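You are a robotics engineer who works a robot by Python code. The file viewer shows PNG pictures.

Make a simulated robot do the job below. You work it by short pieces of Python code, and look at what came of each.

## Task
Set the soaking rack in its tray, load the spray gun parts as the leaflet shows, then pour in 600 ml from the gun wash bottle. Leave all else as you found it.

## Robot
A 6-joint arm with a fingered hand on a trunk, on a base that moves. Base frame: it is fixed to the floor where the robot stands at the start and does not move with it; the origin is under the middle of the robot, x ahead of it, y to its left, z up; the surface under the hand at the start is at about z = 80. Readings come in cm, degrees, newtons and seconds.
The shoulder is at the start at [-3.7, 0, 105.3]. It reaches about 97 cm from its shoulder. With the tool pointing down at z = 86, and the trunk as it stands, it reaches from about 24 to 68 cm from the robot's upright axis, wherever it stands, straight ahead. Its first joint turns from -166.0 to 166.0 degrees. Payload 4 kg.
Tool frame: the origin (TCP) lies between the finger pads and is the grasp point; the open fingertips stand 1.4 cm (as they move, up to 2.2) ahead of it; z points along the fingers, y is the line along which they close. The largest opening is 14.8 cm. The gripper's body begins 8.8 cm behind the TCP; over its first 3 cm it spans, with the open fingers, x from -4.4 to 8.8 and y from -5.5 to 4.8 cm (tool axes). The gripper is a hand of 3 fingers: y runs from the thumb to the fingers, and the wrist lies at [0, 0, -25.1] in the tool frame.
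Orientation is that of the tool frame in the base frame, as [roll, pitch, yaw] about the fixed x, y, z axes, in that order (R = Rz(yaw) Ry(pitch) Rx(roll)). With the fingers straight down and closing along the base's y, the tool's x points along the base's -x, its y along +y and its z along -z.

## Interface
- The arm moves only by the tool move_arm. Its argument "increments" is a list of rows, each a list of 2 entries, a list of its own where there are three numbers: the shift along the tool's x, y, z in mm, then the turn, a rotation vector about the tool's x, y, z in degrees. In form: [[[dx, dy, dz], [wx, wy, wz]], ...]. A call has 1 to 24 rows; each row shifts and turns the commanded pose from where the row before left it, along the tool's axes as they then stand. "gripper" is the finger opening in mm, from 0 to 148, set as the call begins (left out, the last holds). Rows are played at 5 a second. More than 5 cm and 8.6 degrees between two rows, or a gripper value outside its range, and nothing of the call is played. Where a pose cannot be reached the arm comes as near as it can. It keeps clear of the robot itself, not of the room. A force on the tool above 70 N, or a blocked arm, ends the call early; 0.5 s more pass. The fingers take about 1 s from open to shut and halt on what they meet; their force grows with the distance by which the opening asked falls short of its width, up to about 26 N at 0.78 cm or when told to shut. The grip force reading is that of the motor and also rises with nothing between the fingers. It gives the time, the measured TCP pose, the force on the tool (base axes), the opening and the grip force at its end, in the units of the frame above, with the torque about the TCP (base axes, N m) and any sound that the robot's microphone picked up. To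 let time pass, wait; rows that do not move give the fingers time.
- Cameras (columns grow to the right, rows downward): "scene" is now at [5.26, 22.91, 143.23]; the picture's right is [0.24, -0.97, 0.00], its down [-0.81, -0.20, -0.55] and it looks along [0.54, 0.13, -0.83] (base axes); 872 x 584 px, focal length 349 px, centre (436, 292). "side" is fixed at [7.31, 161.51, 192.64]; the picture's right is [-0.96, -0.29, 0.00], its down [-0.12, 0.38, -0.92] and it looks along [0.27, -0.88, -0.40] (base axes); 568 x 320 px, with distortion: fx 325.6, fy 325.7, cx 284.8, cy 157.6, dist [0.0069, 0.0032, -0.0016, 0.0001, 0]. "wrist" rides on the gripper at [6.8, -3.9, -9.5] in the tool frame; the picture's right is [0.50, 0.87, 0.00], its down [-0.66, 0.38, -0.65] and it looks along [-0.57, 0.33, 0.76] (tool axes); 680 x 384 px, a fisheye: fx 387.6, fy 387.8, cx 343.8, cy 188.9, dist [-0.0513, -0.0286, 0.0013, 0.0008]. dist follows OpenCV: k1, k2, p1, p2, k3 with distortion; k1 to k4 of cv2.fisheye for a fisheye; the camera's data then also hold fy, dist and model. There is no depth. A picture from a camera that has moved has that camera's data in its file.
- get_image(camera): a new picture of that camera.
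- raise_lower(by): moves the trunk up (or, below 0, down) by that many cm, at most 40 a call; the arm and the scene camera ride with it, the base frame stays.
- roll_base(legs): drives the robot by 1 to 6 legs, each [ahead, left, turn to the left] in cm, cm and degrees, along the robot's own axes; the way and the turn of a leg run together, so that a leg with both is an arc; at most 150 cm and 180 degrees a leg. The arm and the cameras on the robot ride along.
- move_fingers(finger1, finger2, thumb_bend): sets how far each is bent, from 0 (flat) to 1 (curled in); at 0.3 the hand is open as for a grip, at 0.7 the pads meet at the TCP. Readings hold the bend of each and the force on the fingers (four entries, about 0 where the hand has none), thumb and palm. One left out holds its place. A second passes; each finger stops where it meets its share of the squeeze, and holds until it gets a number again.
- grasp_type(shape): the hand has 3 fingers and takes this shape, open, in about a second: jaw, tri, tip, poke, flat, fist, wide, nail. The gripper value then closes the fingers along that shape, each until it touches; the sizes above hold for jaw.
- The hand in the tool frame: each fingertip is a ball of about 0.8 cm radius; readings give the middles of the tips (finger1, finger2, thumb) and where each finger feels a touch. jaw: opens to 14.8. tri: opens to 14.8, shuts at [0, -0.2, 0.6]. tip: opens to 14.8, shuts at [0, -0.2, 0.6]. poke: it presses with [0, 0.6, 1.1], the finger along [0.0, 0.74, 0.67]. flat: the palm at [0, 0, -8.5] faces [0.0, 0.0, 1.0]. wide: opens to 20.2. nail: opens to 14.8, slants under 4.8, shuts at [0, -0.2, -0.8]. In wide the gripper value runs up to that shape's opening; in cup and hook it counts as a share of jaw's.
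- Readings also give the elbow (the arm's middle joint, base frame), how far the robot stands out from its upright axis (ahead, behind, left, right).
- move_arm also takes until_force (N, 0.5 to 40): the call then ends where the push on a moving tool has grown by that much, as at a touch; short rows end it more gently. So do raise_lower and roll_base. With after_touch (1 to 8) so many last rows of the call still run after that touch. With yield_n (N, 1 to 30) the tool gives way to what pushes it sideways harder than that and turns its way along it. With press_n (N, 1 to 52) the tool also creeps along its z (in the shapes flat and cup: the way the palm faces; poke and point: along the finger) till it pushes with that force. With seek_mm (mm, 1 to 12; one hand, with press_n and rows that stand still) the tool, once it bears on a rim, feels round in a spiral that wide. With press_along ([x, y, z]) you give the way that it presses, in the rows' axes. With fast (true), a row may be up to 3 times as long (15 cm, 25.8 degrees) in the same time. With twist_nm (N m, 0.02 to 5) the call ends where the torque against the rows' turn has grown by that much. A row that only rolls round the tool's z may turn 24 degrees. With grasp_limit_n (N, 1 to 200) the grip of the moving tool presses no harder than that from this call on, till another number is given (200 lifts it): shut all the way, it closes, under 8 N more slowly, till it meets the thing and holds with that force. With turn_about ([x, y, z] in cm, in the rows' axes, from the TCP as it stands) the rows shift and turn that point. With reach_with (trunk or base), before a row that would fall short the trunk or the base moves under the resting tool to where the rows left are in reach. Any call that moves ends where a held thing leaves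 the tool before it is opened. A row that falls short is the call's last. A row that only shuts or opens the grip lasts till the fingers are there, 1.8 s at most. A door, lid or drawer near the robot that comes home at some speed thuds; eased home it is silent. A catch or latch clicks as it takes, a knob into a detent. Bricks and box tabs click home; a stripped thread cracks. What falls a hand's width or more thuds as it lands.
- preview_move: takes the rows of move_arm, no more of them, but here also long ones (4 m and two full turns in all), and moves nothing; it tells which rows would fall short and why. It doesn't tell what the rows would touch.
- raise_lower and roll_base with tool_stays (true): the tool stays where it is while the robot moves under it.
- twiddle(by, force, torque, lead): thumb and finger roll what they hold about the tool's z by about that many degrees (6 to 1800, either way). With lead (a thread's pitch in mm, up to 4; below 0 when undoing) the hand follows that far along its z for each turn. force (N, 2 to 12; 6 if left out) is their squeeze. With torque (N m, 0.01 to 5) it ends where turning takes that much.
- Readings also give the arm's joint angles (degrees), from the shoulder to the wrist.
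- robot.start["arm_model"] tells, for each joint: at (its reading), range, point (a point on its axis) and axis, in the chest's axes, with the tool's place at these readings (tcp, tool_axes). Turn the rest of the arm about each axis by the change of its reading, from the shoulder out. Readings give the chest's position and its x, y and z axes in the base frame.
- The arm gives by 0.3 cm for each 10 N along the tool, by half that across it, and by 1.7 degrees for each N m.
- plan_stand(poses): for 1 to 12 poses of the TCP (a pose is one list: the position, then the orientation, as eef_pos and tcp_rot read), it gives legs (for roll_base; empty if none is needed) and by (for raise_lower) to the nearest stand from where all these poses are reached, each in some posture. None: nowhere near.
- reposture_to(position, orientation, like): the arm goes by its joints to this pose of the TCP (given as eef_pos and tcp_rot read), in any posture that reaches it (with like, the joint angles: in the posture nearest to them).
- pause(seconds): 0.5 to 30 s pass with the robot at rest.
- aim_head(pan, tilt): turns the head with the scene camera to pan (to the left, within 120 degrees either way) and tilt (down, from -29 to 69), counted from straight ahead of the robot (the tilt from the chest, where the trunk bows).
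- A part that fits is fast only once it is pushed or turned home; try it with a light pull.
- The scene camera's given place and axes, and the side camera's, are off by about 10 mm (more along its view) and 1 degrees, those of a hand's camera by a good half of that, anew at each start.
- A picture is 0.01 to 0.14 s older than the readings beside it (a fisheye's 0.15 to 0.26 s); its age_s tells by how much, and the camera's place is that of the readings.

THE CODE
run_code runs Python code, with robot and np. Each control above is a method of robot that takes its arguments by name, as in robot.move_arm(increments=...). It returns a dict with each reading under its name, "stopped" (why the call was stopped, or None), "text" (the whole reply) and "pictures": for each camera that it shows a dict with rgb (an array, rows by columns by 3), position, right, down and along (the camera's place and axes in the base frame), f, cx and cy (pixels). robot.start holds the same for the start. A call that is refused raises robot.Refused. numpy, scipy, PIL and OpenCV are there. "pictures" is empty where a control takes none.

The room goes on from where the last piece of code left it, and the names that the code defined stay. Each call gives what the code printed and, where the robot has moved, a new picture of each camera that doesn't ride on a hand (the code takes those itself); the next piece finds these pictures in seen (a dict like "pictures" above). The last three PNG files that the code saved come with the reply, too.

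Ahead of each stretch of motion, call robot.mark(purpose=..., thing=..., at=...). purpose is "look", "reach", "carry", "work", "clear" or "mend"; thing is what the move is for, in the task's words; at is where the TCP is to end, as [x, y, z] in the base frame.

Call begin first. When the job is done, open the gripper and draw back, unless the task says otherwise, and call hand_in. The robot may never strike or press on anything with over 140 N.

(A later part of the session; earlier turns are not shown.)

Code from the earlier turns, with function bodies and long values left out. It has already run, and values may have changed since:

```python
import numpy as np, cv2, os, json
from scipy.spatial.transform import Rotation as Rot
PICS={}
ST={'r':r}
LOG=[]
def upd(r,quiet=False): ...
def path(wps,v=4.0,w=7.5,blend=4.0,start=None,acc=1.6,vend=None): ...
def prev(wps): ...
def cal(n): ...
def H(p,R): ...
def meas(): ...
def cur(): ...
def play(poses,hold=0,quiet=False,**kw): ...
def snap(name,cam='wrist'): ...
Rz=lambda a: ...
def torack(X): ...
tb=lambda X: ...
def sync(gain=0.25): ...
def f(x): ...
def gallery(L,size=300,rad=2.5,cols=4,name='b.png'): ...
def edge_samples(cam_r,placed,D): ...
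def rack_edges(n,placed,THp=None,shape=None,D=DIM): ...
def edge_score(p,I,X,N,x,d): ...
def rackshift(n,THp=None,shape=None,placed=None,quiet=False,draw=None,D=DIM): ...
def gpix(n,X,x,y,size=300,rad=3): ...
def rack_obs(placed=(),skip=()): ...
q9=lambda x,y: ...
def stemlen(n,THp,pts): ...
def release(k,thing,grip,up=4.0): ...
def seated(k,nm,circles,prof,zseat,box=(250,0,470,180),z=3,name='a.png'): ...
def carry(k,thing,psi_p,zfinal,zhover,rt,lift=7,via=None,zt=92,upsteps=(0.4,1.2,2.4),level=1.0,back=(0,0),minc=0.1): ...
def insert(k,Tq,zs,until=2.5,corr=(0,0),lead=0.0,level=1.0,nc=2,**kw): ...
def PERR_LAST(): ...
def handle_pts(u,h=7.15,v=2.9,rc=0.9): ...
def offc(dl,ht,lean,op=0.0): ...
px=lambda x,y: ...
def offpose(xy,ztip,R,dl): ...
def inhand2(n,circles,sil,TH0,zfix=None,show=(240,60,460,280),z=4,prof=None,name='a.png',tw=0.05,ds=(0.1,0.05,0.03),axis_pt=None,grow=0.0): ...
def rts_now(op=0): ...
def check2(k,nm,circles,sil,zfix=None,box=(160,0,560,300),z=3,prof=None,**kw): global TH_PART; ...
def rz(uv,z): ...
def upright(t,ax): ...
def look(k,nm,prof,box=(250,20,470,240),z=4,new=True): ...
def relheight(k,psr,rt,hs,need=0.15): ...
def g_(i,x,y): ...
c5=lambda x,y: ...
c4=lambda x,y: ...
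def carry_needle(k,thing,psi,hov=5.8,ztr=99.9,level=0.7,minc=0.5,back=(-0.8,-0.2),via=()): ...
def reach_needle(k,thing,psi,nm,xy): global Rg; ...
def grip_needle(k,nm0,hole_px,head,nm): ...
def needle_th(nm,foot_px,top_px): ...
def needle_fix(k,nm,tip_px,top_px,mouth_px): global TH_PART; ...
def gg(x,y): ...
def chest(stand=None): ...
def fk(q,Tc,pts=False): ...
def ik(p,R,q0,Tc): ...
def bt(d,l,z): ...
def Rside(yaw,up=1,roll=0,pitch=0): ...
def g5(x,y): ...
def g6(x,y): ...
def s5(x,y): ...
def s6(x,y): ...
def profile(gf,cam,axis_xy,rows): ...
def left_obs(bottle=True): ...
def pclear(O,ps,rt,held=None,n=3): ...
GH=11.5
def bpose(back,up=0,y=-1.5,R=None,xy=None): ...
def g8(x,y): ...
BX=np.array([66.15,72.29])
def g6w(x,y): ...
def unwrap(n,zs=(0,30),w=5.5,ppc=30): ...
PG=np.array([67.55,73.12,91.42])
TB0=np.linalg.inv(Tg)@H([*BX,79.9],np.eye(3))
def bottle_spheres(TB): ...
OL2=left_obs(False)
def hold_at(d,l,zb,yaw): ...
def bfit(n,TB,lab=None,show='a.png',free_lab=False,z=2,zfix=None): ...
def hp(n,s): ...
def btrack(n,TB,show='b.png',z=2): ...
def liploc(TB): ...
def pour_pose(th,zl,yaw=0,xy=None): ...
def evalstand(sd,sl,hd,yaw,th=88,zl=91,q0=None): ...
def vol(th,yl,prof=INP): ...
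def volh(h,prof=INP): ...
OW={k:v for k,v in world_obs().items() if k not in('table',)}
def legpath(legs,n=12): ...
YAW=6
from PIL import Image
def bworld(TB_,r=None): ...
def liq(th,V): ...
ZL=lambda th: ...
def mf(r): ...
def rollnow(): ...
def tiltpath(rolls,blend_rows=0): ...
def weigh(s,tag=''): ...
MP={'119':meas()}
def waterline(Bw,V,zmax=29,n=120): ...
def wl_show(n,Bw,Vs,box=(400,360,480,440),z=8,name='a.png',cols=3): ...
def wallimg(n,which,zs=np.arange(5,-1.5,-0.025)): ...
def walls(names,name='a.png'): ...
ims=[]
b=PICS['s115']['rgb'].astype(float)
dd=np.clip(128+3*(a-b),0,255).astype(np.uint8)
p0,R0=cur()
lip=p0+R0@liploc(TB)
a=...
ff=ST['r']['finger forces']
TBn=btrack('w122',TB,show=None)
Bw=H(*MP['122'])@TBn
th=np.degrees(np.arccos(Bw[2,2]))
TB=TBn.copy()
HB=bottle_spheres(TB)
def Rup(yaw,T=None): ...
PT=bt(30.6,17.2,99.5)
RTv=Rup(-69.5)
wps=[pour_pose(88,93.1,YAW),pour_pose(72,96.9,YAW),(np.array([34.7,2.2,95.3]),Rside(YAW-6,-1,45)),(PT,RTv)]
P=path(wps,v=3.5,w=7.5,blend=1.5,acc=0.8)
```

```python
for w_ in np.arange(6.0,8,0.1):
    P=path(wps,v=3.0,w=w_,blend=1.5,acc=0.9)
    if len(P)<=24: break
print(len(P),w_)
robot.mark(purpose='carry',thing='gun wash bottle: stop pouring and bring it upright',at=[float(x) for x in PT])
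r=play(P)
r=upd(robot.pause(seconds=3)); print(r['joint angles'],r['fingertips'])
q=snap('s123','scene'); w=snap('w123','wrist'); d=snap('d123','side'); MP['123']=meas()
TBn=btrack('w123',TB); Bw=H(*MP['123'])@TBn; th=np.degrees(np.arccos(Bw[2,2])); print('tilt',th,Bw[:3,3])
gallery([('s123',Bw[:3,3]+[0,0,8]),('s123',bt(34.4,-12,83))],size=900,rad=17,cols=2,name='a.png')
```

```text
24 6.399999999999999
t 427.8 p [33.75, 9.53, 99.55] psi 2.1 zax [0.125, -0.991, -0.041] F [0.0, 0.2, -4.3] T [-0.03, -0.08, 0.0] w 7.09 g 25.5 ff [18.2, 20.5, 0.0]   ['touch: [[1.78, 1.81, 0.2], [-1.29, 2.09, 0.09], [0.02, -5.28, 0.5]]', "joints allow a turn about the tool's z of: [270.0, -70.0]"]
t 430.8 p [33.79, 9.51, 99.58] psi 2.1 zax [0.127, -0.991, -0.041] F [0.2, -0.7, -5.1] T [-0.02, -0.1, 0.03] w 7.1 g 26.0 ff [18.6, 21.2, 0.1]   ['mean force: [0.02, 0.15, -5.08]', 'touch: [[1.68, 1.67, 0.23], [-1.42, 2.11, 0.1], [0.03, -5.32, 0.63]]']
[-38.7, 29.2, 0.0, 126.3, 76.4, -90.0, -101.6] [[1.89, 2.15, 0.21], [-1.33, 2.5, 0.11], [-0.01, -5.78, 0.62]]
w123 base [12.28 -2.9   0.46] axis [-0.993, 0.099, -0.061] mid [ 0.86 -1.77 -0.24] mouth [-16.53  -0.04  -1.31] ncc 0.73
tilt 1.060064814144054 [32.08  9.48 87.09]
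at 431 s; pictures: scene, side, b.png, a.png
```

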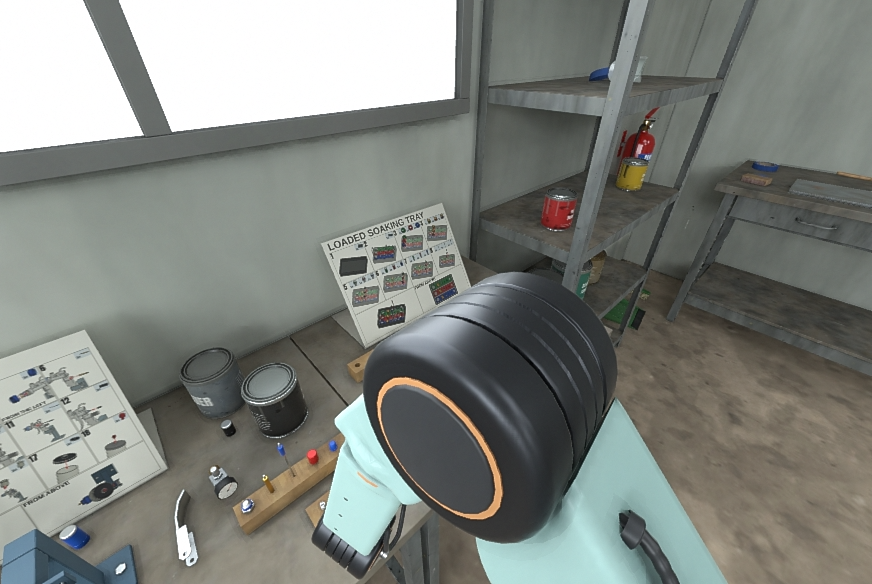

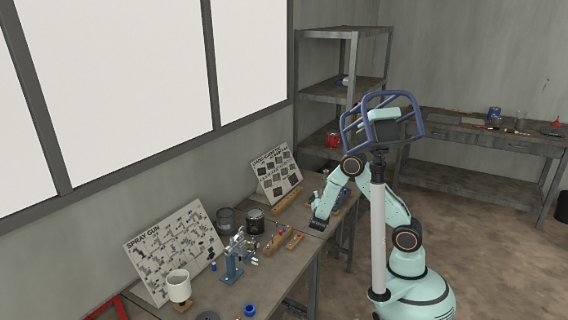

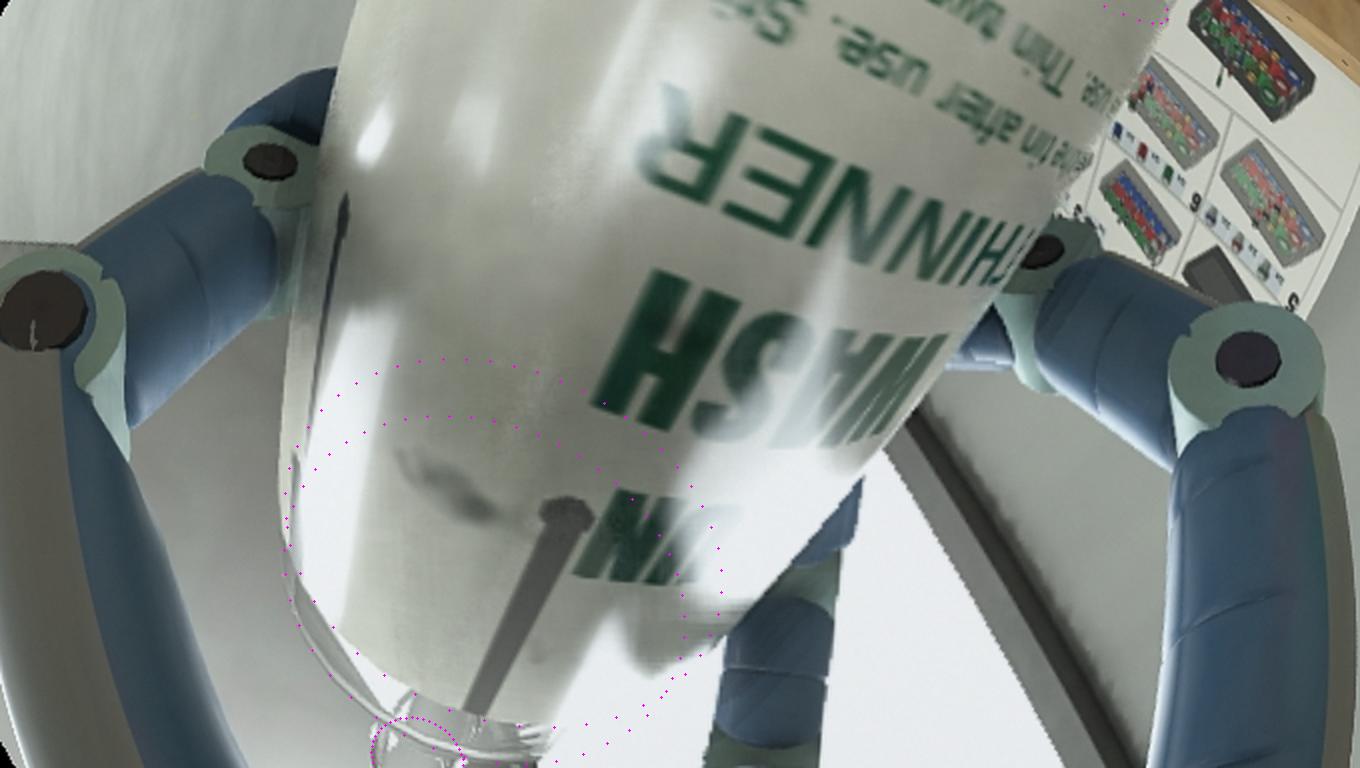

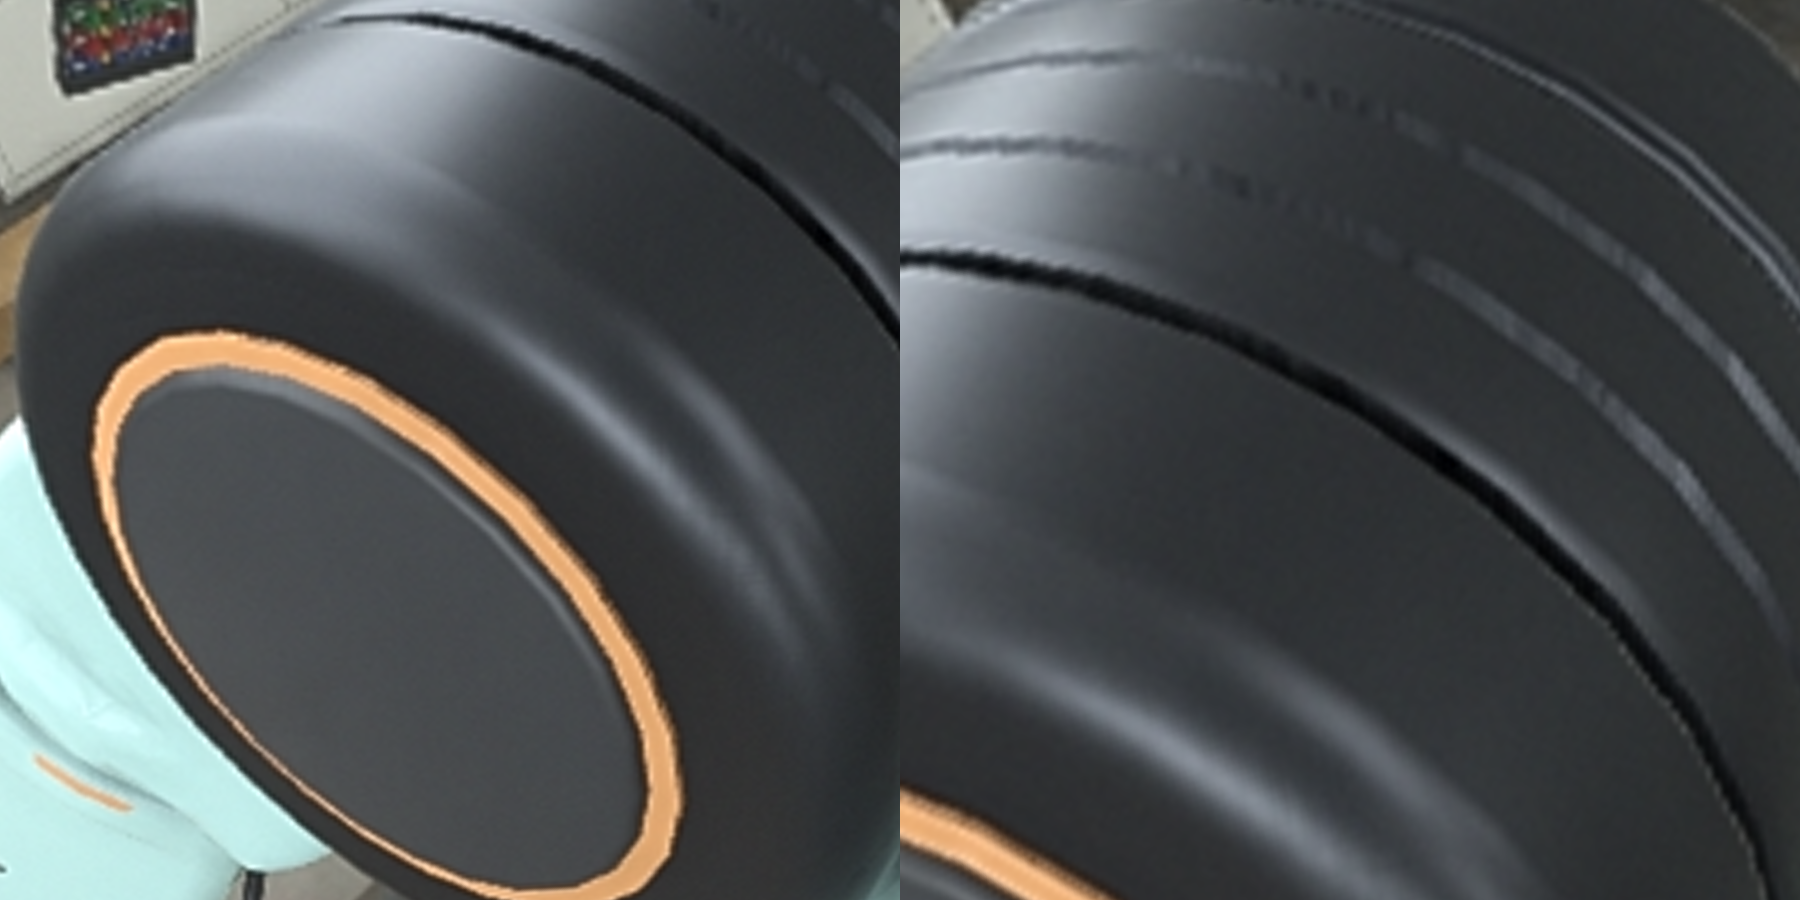

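```python
print(ST['r']['clock'],ST['r']['eef_pos'],ST['r']['robot x, y, heading'],meas()[0])
print(list(OW.keys())); print(list(OL2.keys()))
print(TB0, BX, PG, GH)
```

```text
430.8 [33.79, 9.51, 99.58] [-5.64, 35.61, -43.8] [33.71  9.62 99.61]
['g big', 'r big', 'b big', 'g mid', 'r mid', 'b mid', 'g sock', 'r sock', 'b sock', 'g tube', 'r tube', 'b tube', 'g sock2', 'r sock2', 'b sock2', 'g pin', 'r pin', 'b pin', 'plate', 'wall-u', 'wall+u', 'wall+v', 'wall-v', 'h-12_0', 'h-12_1', 'h-12_2', 'h-12_3', 'h-12_4', 'h+12_0', 'h+12_1', 'h+12_2', 'h+12_3', 'h+12_4', 'part r big 0', 'part g big 0', 'part b big 0', 'part g mid 0', 'part g mid 1', 'part g mid 2', 'part b mid 0', 'part b mid 1', 'part b mid 2', 'part r mid 0', 'part r mid 1', 'part r mid 2', 'part r sock 0', 'part r sock 1', 'part r sock 2', 'part b sock 0', 'part b sock 1', 'part b sock 2', 'part g sock 0', 'part g sock 1', 'part g sock 2', 'part g pin 0', 'part r pin 0', 'part b pin 0', 'part r sock2 0', 'part r sock2 1', 'part g sock2 0', 'part g sock2 1', 'part b sock2 0', 'part b sock2 1', 'part b tube 0', 'part b tube 1', 'part b tube 2', 'part r tube 0', 'part r tube 1', 'part r tube 2', 'part g tube 0', 'part g tube 1', 'part g tube 2', 'block', 'leaflet', 'wall', 'can', 'table', 'lid', 'lid knob', 'ring', 'cap', 'washer', 'cup', 'gun barrel', 'gun top', 'gun grip', 'stand', 'blocks', 'needle2', 'combs', 'leaflet2', 'stop0', 'stop1', 'stop2']
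['table', 'lid', 'lid knob', 'ring', 'cap', 'washer', 'cup', 'gun barrel', 'gun top', 'gun grip', 'stand', 'blocks', 'needle2', 'combs', 'leaflet2']
[[ 0.    0.   -1.   11.52]
 [ 0.69  0.73  0.   -1.57]
 [ 0.73 -0.69  0.   -0.44]
 [ 0.    0.    0.    1.  ]] [66.15 72.29] [67.55 73.12 91.42] 11.5
at 431 s; pictures: none, as the robot has not moved
```

```python
TB=TBn.copy(); HB=bottle_spheres(TB)
l1=[-3.2,18.6,44.6]
ps,T=legpath([l1]); d=np.linalg.inv(T)@np.array([6.97,81.07,0,1]); legs=[l1,[float(round(d[0],1)),float(round(d[1],1)),0]]
ps,T=legpath(legs); print(legs,T[:2,3],np.degrees(np.arctan2(T[1,0],T[0,0])))
print(pclear(OW,ps,3.5,held=HB,n=8))
for p,R in ps[::3]: print(np.round(tb(p),1),np.round(tb((H(p,R)@TB)[:3,3]),1))
def hold_now(d,l,zb,yaw):
    R=Rup(yaw); return bt(d,l,zb)-R@TB[:3,3],R
bx=tb(np.array([*BX,0])); print(bx)
wps=[hold_now(41.5,92,85.0,-30),hold_now(bx[0],bx[1],83.0,-30),hold_now(bx[0],bx[1],80.6,-30)]
P=path(wps,v=3,w=7,blend=3,start=ps[-1],acc=1.0); print(len(P),pclear(OL2,[ps[-1]]+P,3.5,held=HB,n=6))
```

```text
[[-3.2, 18.6, 44.6], [9.2, 27.3, 0]] [ 6.92 81.05] 0.7999999999999965
[(0.93, 'blocks', 'held', 0.1), (3.55, 'cap', 'held', 0.78), (3.55, 'combs', 'held', 0.99), (3.56, 'gun grip', 'f1', 0.41), (4.4, 'gun top', 'f2', 0.41), (4.45, 'gun barrel', 'f2', 0.41), (4.45, 'ring', 'held', 0.66), (5.42, 'needle2', 'f1', 0.22)]
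[30.6 17.2 99.5] [29.  16.6 87. ]
[34.1 30.6 99.5] [32.7 29.7 87. ]
[34.9 44.5 99.5] [33.7 43.3 87. ]
[33.1 58.3 99.5] [32.1 56.9 87. ]
[28.6 71.4 99.5] [27.9 69.9 87. ]
[29.1 78.6 99.5] [28.4 77.  87. ]
[29.6 85.8 99.5] [29.  84.2 87. ]
[30.2 93.  99.5] [29.5 91.4 87. ]
[ 30.7 100.1  99.5] [30.  98.6 87. ]
[47.4 85.7  0. ]
11 [(0.7, 'table', 'held', 0.98), (2.07, 'gun barrel', 'held', 0.7), (2.08, 'lid knob', 'held', 0.57), (2.33, 'lid', 'held', 0.75), (2.87, 'cap', 'held', 0.32), (3.55, 'combs', 'held', 0.0)]
at 431 s; pictures: none, as the robot has not moved
```

```python
names=[k for k in PICS if k.startswith('s')]; 
for n in names[:3]+names[-22:-10]: print(n,np.round(cal(n)['position'],1),np.round(cal(n)['along'],2))
gallery([(names[0],bt(38,42,84)),('s106',bt(38,42,84)),('s114',bt(38,42,84))],size=640,rad=16,cols=3,name='a.png')
```

```text
scene0 [  5.1  22.5 143.7] [ 0.54  0.13 -0.83]
side0 [  7.3 161.5 192.6] [ 0.27 -0.88 -0.4 ]
scene1 [  4.6  15.7 145.3] [ 0.58 -0.41 -0.7 ]
s92 [  8.3   6.5 145.3] [ 0.58 -0.41 -0.7 ]
s95 [  8.3   6.5 145.3] [ 0.58 -0.41 -0.7 ]
s99 [  8.3   6.6 145.3] [ 0.58 -0.41 -0.7 ]
s102 [  8.3   6.6 145.3] [ 0.58 -0.41 -0.7 ]
s104 [  8.3   6.6 145.3] [ 0.58 -0.41 -0.7 ]
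s105 [  8.5  18.6 147.8] [ 0.62  0.61 -0.5 ]
s106 [ 12.2  96.2 147.3] [ 0.69 -0.47 -0.54]
s107 [ 12.2  96.2 147.3] [ 0.69 -0.47 -0.54]
s112 [  8.7  42.3 147.3] [ 0.16 -0.82 -0.54]
s113 [ 12.3  43.7 146.9] [ 0.46 -0.68 -0.57]
s114 [ 12.3  43.7 146.9] [ 0.46 -0.68 -0.57]
s115 [ 12.3  43.7 146.9] [ 0.46 -0.68 -0.57]
at 431 s; pictures: a.png
```

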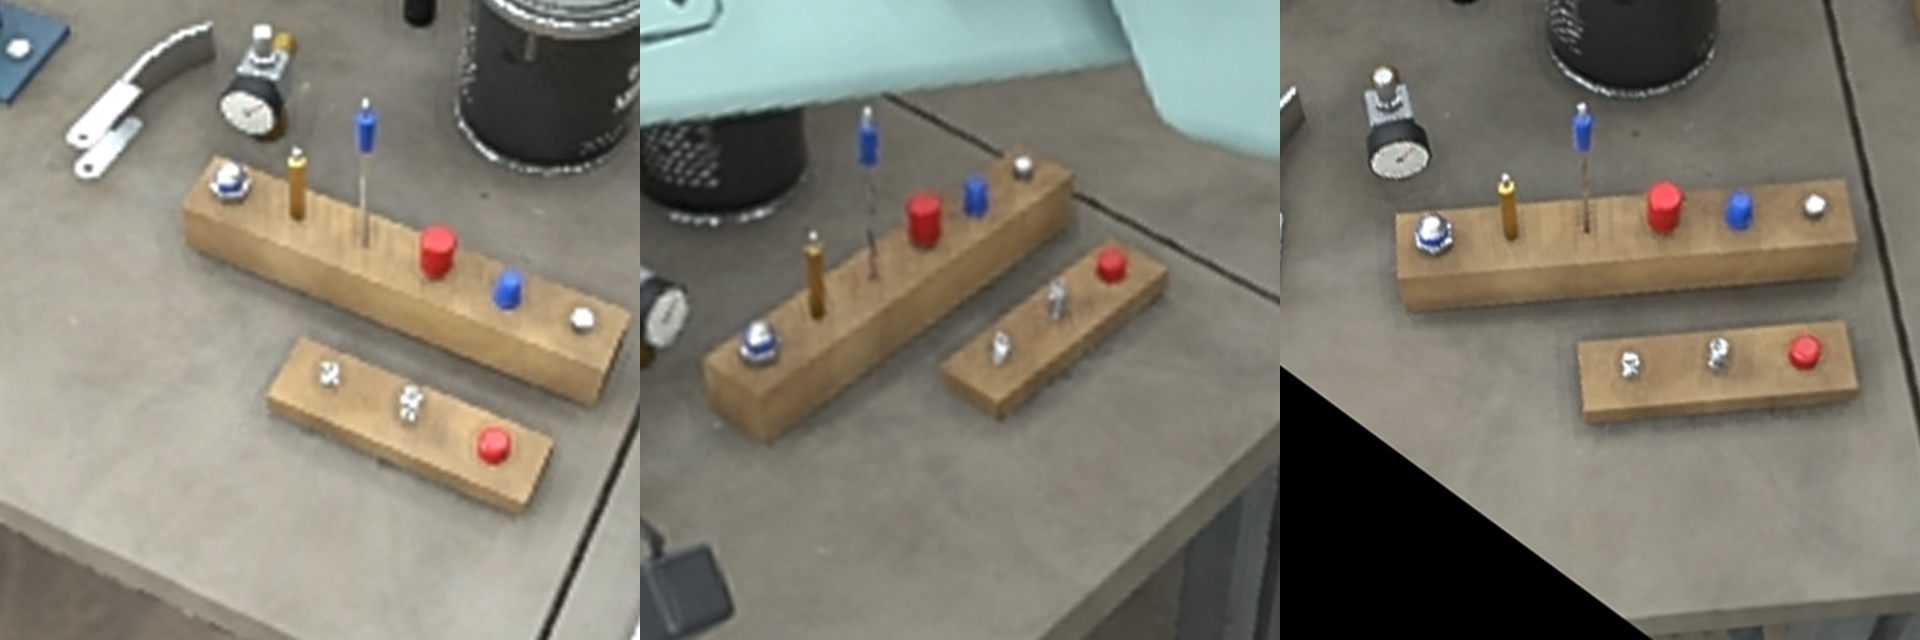

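```python
robot.mark(purpose='carry',thing='gun wash bottle back to its place',at=[float(x) for x in hold_now(bx[0],bx[1],79.9,-30)[0]])
r=upd(robot.roll_base(legs=legs)); sync(1)
print(r['robot x, y, heading'],r['joint angles'],r['fingertips'],tb(cur()[0]))
q=snap('s124','scene'); w=snap('w124','wrist'); d=snap('d124','side'); MP['124']=meas()
TBn=btrack('w124',TB); Bw=H(*MP['124'])@TBn; th=np.degrees(np.arccos(Bw[2,2])); print('tilt',th,tb(Bw[:3,3]))
gallery([('s124',np.array([*BX,88])),('d124',Bw[:3,3]+[0,0,8])],size=900,rad=24,cols=2,name='a.png')
```

```text
t 435.9 p [52.57, 89.84, 99.79] psi 47.9 zax [0.793, -0.608, -0.037] F [-0.6, -0.1, -5.2] T [0.06, -0.07, -0.01] w 7.1 g 26.0 ff [21.1, 21.1, 0.0]   ['touch: [[1.69, 1.76, 0.21], [-1.57, 1.97, 0.2], [0.02, -5.42, 0.52]]']
[6.18, 79.74, 1.5] [-38.8, 29.4, 0.0, 126.2, 76.4, -90.3, -101.7] [[1.89, 2.15, 0.21], [-1.45, 2.4, 0.22], [-0.01, -5.78, 0.62]] [30.1 99.7 99.7]
w124 base [12.26 -2.81  0.42] axis [-0.994, 0.089, -0.055] mid [ 0.82 -1.78 -0.21] mouth [-16.58  -0.22  -1.18] ncc 0.77
tilt 1.1978950132992574 [29.4 98.3 87.2]
at 436 s; pictures: scene, side, b.png, a.png
```

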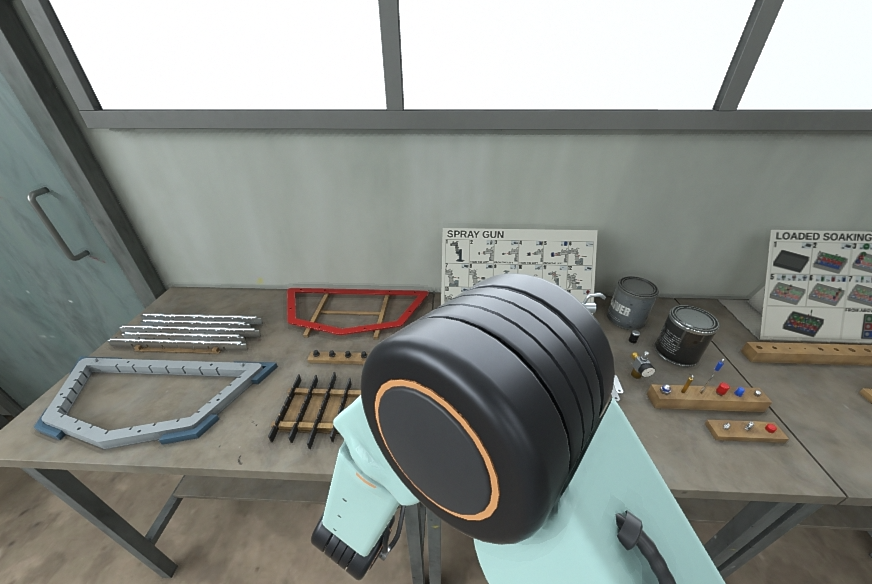

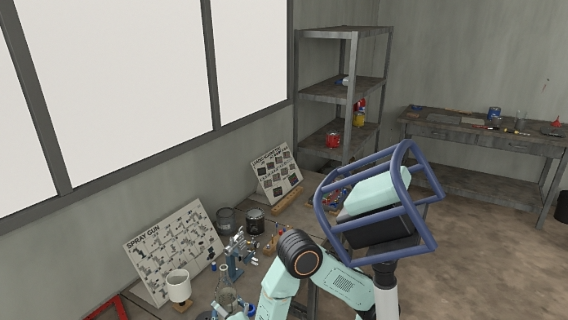

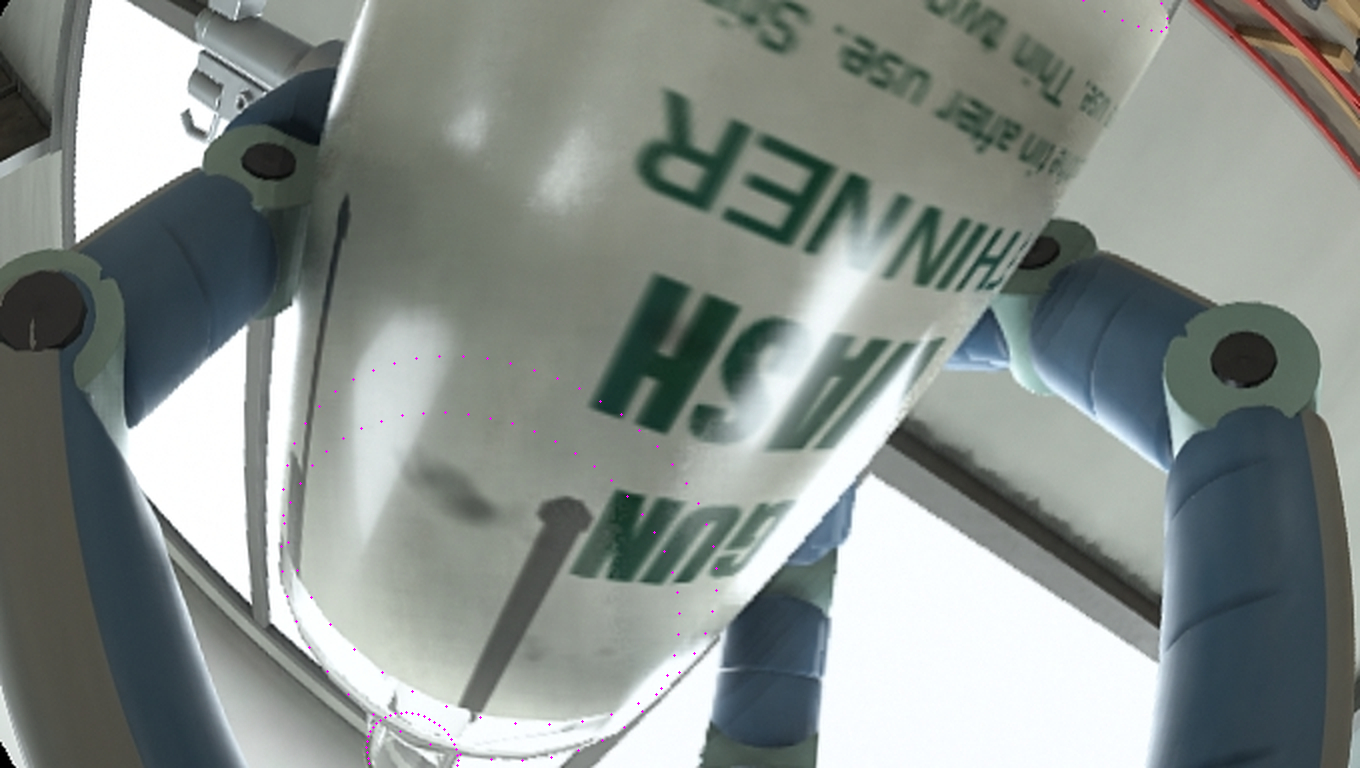

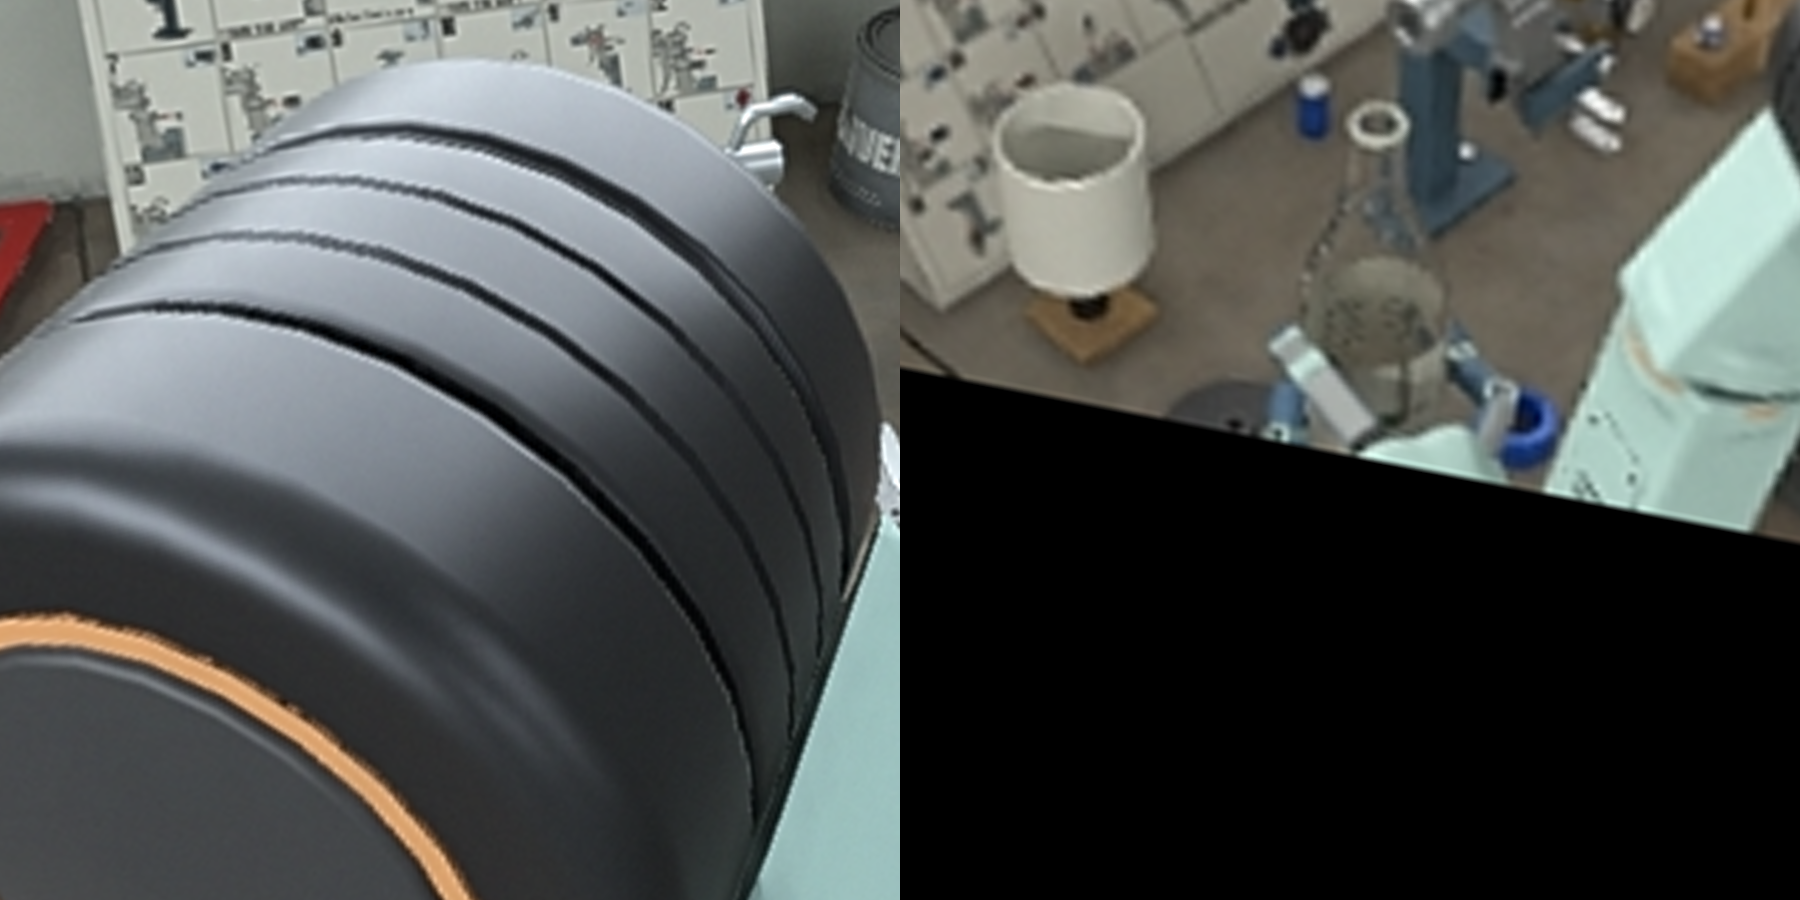

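```python
TB=TBn.copy(); HB=bottle_spheres(TB)
gallery([('s106',bt(43.6,42.3,90)),('s124',bt(43.6,42.3,90)),('s106',bt(40,70,110)),('s124',bt(40,70,110))],size=450,rad=8,cols=4,name='a.png')
a=np.array(Image.open('a.png'))
for i in range(4): cv2.drawMarker(a,(225+450*i,225),(255,0,255),cv2.MARKER_CROSS,20,1)
Image.fromarray(a).save('a.png')
best=[]
for d1,l1_,z1 in [(41.5,92,85.0),(42.5,92.5,85.2),(43.5,92.5,85.2),(44.5,92,85.0),(45,91.5,85.0)]:
    wps=[hold_now(d1,l1_,z1,-30),hold_now(bx[0],bx[1],82.6,-30),hold_now(bx[0],bx[1],80.7,-30)]
    P=path(wps,v=2.6,w=7,blend=[4,1.5,0],acc=0.8,vend=0.5); print(d1,l1_,z1,len(P),pclear(OL2,[cur()]+P,3.5,held=HB,n=6))
print(prev(wps+[hold_now(bx[0],bx[1],79.4,-30)]))
```

```text
41.5 92 85.0 14 [(0.8, 'table', 'held', 0.98), (2.02, 'lid knob', 'held', 0.54), (2.11, 'lid', 'held', 0.68), (2.18, 'gun barrel', 'held', 0.68), (2.84, 'cap', 'held', 0.3), (3.97, 'combs', 'held', 0.0)]
42.5 92.5 85.2 14 [(0.8, 'table', 'held', 0.98), (2.05, 'lid knob', 'held', 0.55), (2.17, 'lid', 'held', 0.7), (2.4, 'gun barrel', 'held', 0.75), (3.12, 'cap', 'held', 0.3), (3.97, 'combs', 'held', 0.0)]
43.5 92.5 85.2 14 [(0.8, 'table', 'held', 0.98), (2.1, 'lid knob', 'held', 0.59), (2.22, 'lid', 'held', 0.7), (2.53, 'gun barrel', 'held', 0.75), (3.24, 'cap', 'held', 0.27), (3.97, 'combs', 'held', 0.0)]
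44.5 92 85.0 14 [(0.8, 'table', 'held', 0.98), (2.14, 'lid knob', 'held', 0.59), (2.24, 'lid', 'held', 0.7), (2.62, 'gun barrel', 'held', 0.77), (3.2, 'cap', 'held', 0.27), (3.97, 'combs', 'held', 0.0)]
45 91.5 85.0 14 [(0.8, 'table', 'held', 0.98), (2.29, 'lid knob', 'held', 0.59), (2.32, 'lid', 'held', 0.7), (2.65, 'gun barrel', 'held', 0.77), (3.2, 'cap', 'held', 0.27), (3.97, 'combs', 'held', 0.0)]
every row is in reach
fingertips at the last pose, as now bent (base frame): [[69.2, 74.8, 90.2], [69.4, 74.6, 93.4], [64.0, 68.5, 91.2]]
at 436 s; pictures: scene, side, a.png
```

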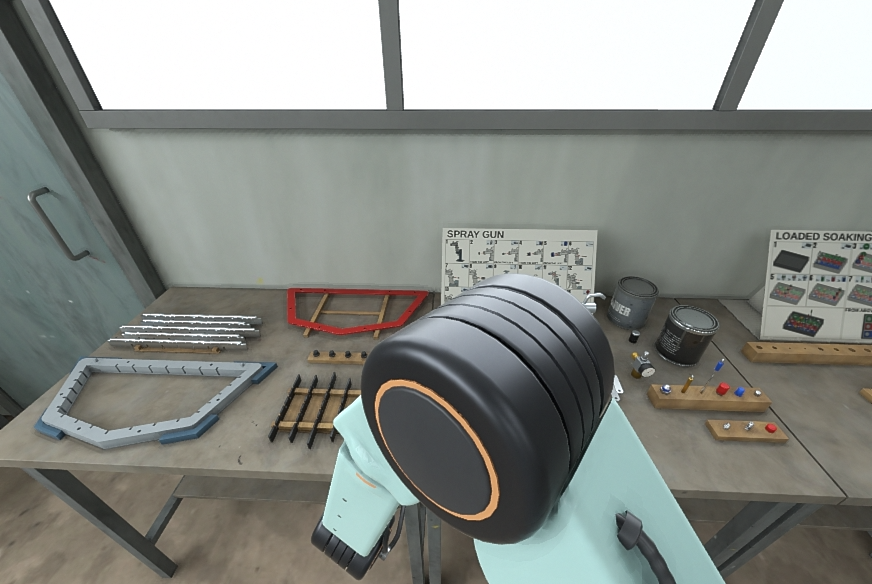

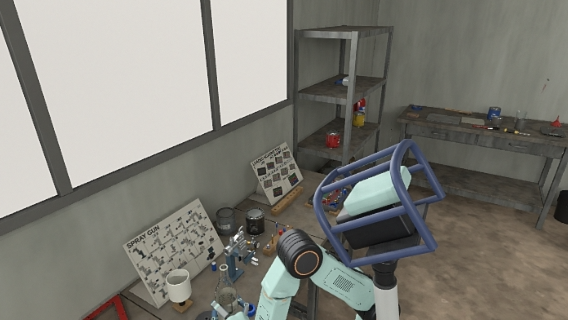

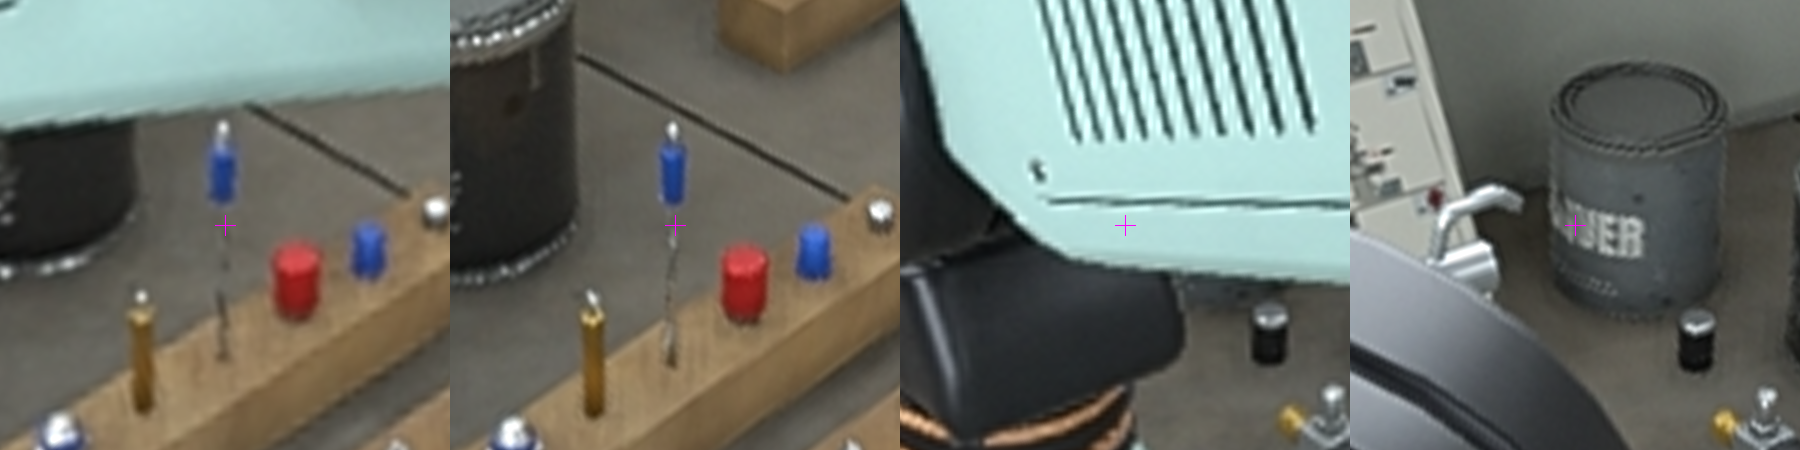

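```python
wps=[hold_now(44.5,92,85.0,-30),hold_now(bx[0],bx[1],82.6,-30),hold_now(bx[0],bx[1],80.7,-30)]
P=path(wps,v=2.6,w=7,blend=[4,1.5,0],acc=0.8,vend=0.5)
robot.mark(purpose='carry',thing='gun wash bottle back to its place',at=[float(x) for x in hold_now(bx[0],bx[1],79.9,-30)[0]])
r=play(P)
if not r['stopped'] and r['force'][2]<-3:
    p0,R0=cur()
    r=play([(p0-[0,0,0.2*(i+1)],R0) for i in range(7)],until_force=4.0)
print(r['text'])
q=snap('s125','scene'); w=snap('w125','wrist'); d=snap('d125','side'); MP['125']=meas()
TBn=btrack('w125',TB); Bw=H(*MP['125'])@TBn; th=np.degrees(np.arccos(Bw[2,2])); print('tilt',th,Bw[:3,3])
gallery([('s125',np.array([*BX,88])),('d125',np.array([*BX,92]))],size=900,rad=20,cols=2,name='a.png')
```

```text
t 439.1 p [67.57, 73.17, 93.15] psi 39.5 zax [0.725, -0.687, -0.057] F [-0.7, -0.7, -4.6] T [0.05, -0.08, 0.0] w 7.12 g 26.2 ff [21.5, 20.7, 0.0]   ['touch: [[1.64, 1.69, 0.14], [-1.47, 2.01, 0.22], [-0.01, -5.42, 0.52]]', "joints allow a turn about the tool's z of: [270.0, -60.0]"]
t 440.8 p [67.52, 73.29, 92.38] psi 39.6 zax [0.725, -0.687, -0.057] F [-0.7, 0.3, -3.3] T [0.0, -0.01, 0.03] w 7.13 g 25.9 ff [21.7, 21.3, 0.0] STOP stopped in row 6: the force on the tool changed by as much as was asked; the commanded pose now lies on the row's line, as far along as the tool got ['touch: [[1.7, 1.79, 0.2], [-1.57, 2.11, 0.23], [0.04, -5.47, 0.54]]', "joints allow a turn about the tool's z of: [270.0, -70.0]", "stopped in row 6: the force on the tool changed by as much as was asked; the commanded pose now lies on the row's line, as far along as the tool got"]
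clock: 440.8
eef_pos: [67.52, 73.29, 92.38]
tcp_rot: [122.8, 84.0, 79.2]
force: [-0.7, 0.3, -3.3]
ft_torque: [0.0, -0.01, 0.03]
width: 7.13
grip_force: 25.9
shape: jaw
bend: [0.61, 0.62, 0.45]
finger forces: [21.7, 21.3, 0.0, 0.0, 43.4, 0.1]
fingertips: [[1.68, 2.24, 0.21], [-1.44, 2.37, 0.22], [-0.01, -5.78, 0.62]]
touch: [[1.7, 1.79, 0.2], [-1.57, 2.11, 0.23], [0.04, -5.47, 0.54]]
joint angles: [-11.4, 42.8, 0.0, 106.9, 58.1, -77.3, -103.1]
elbow: [34.37, 85.85, 124.82]
joints allow a turn about the tool's z of: [270.0, -70.0]
trunk travel left (down, up): [-20.4, 11.3]
robot x, y, heading: [6.18, 79.76, 1.5]
stands out: [63.9, 30.8, 35.1, 26.0]
chest position: [-0.07, 79.51, 105.89]
chest axes: [[0.9839, 0.0216, -0.1775], [-0.022, 0.9998, 0.0], [0.1775, 0.0039, 0.9841]]
head pan, tilt: [-12.0, 35.0]
stopped in row 6: the force on the tool changed by as much as was asked; the commanded pose now lies on the row's line, as far along as the tool got
w125 base [12.26 -2.72  0.42] axis [-0.995, 0.081, -0.056] mid [ 0.82 -1.78 -0.22] mouth [-16.6   -0.36  -1.19] ncc 0.83
tilt 0.3248106449031428 [66.11 72.34 79.8 ]
at 441 s; pictures: scene, side, b.png, a.png
```

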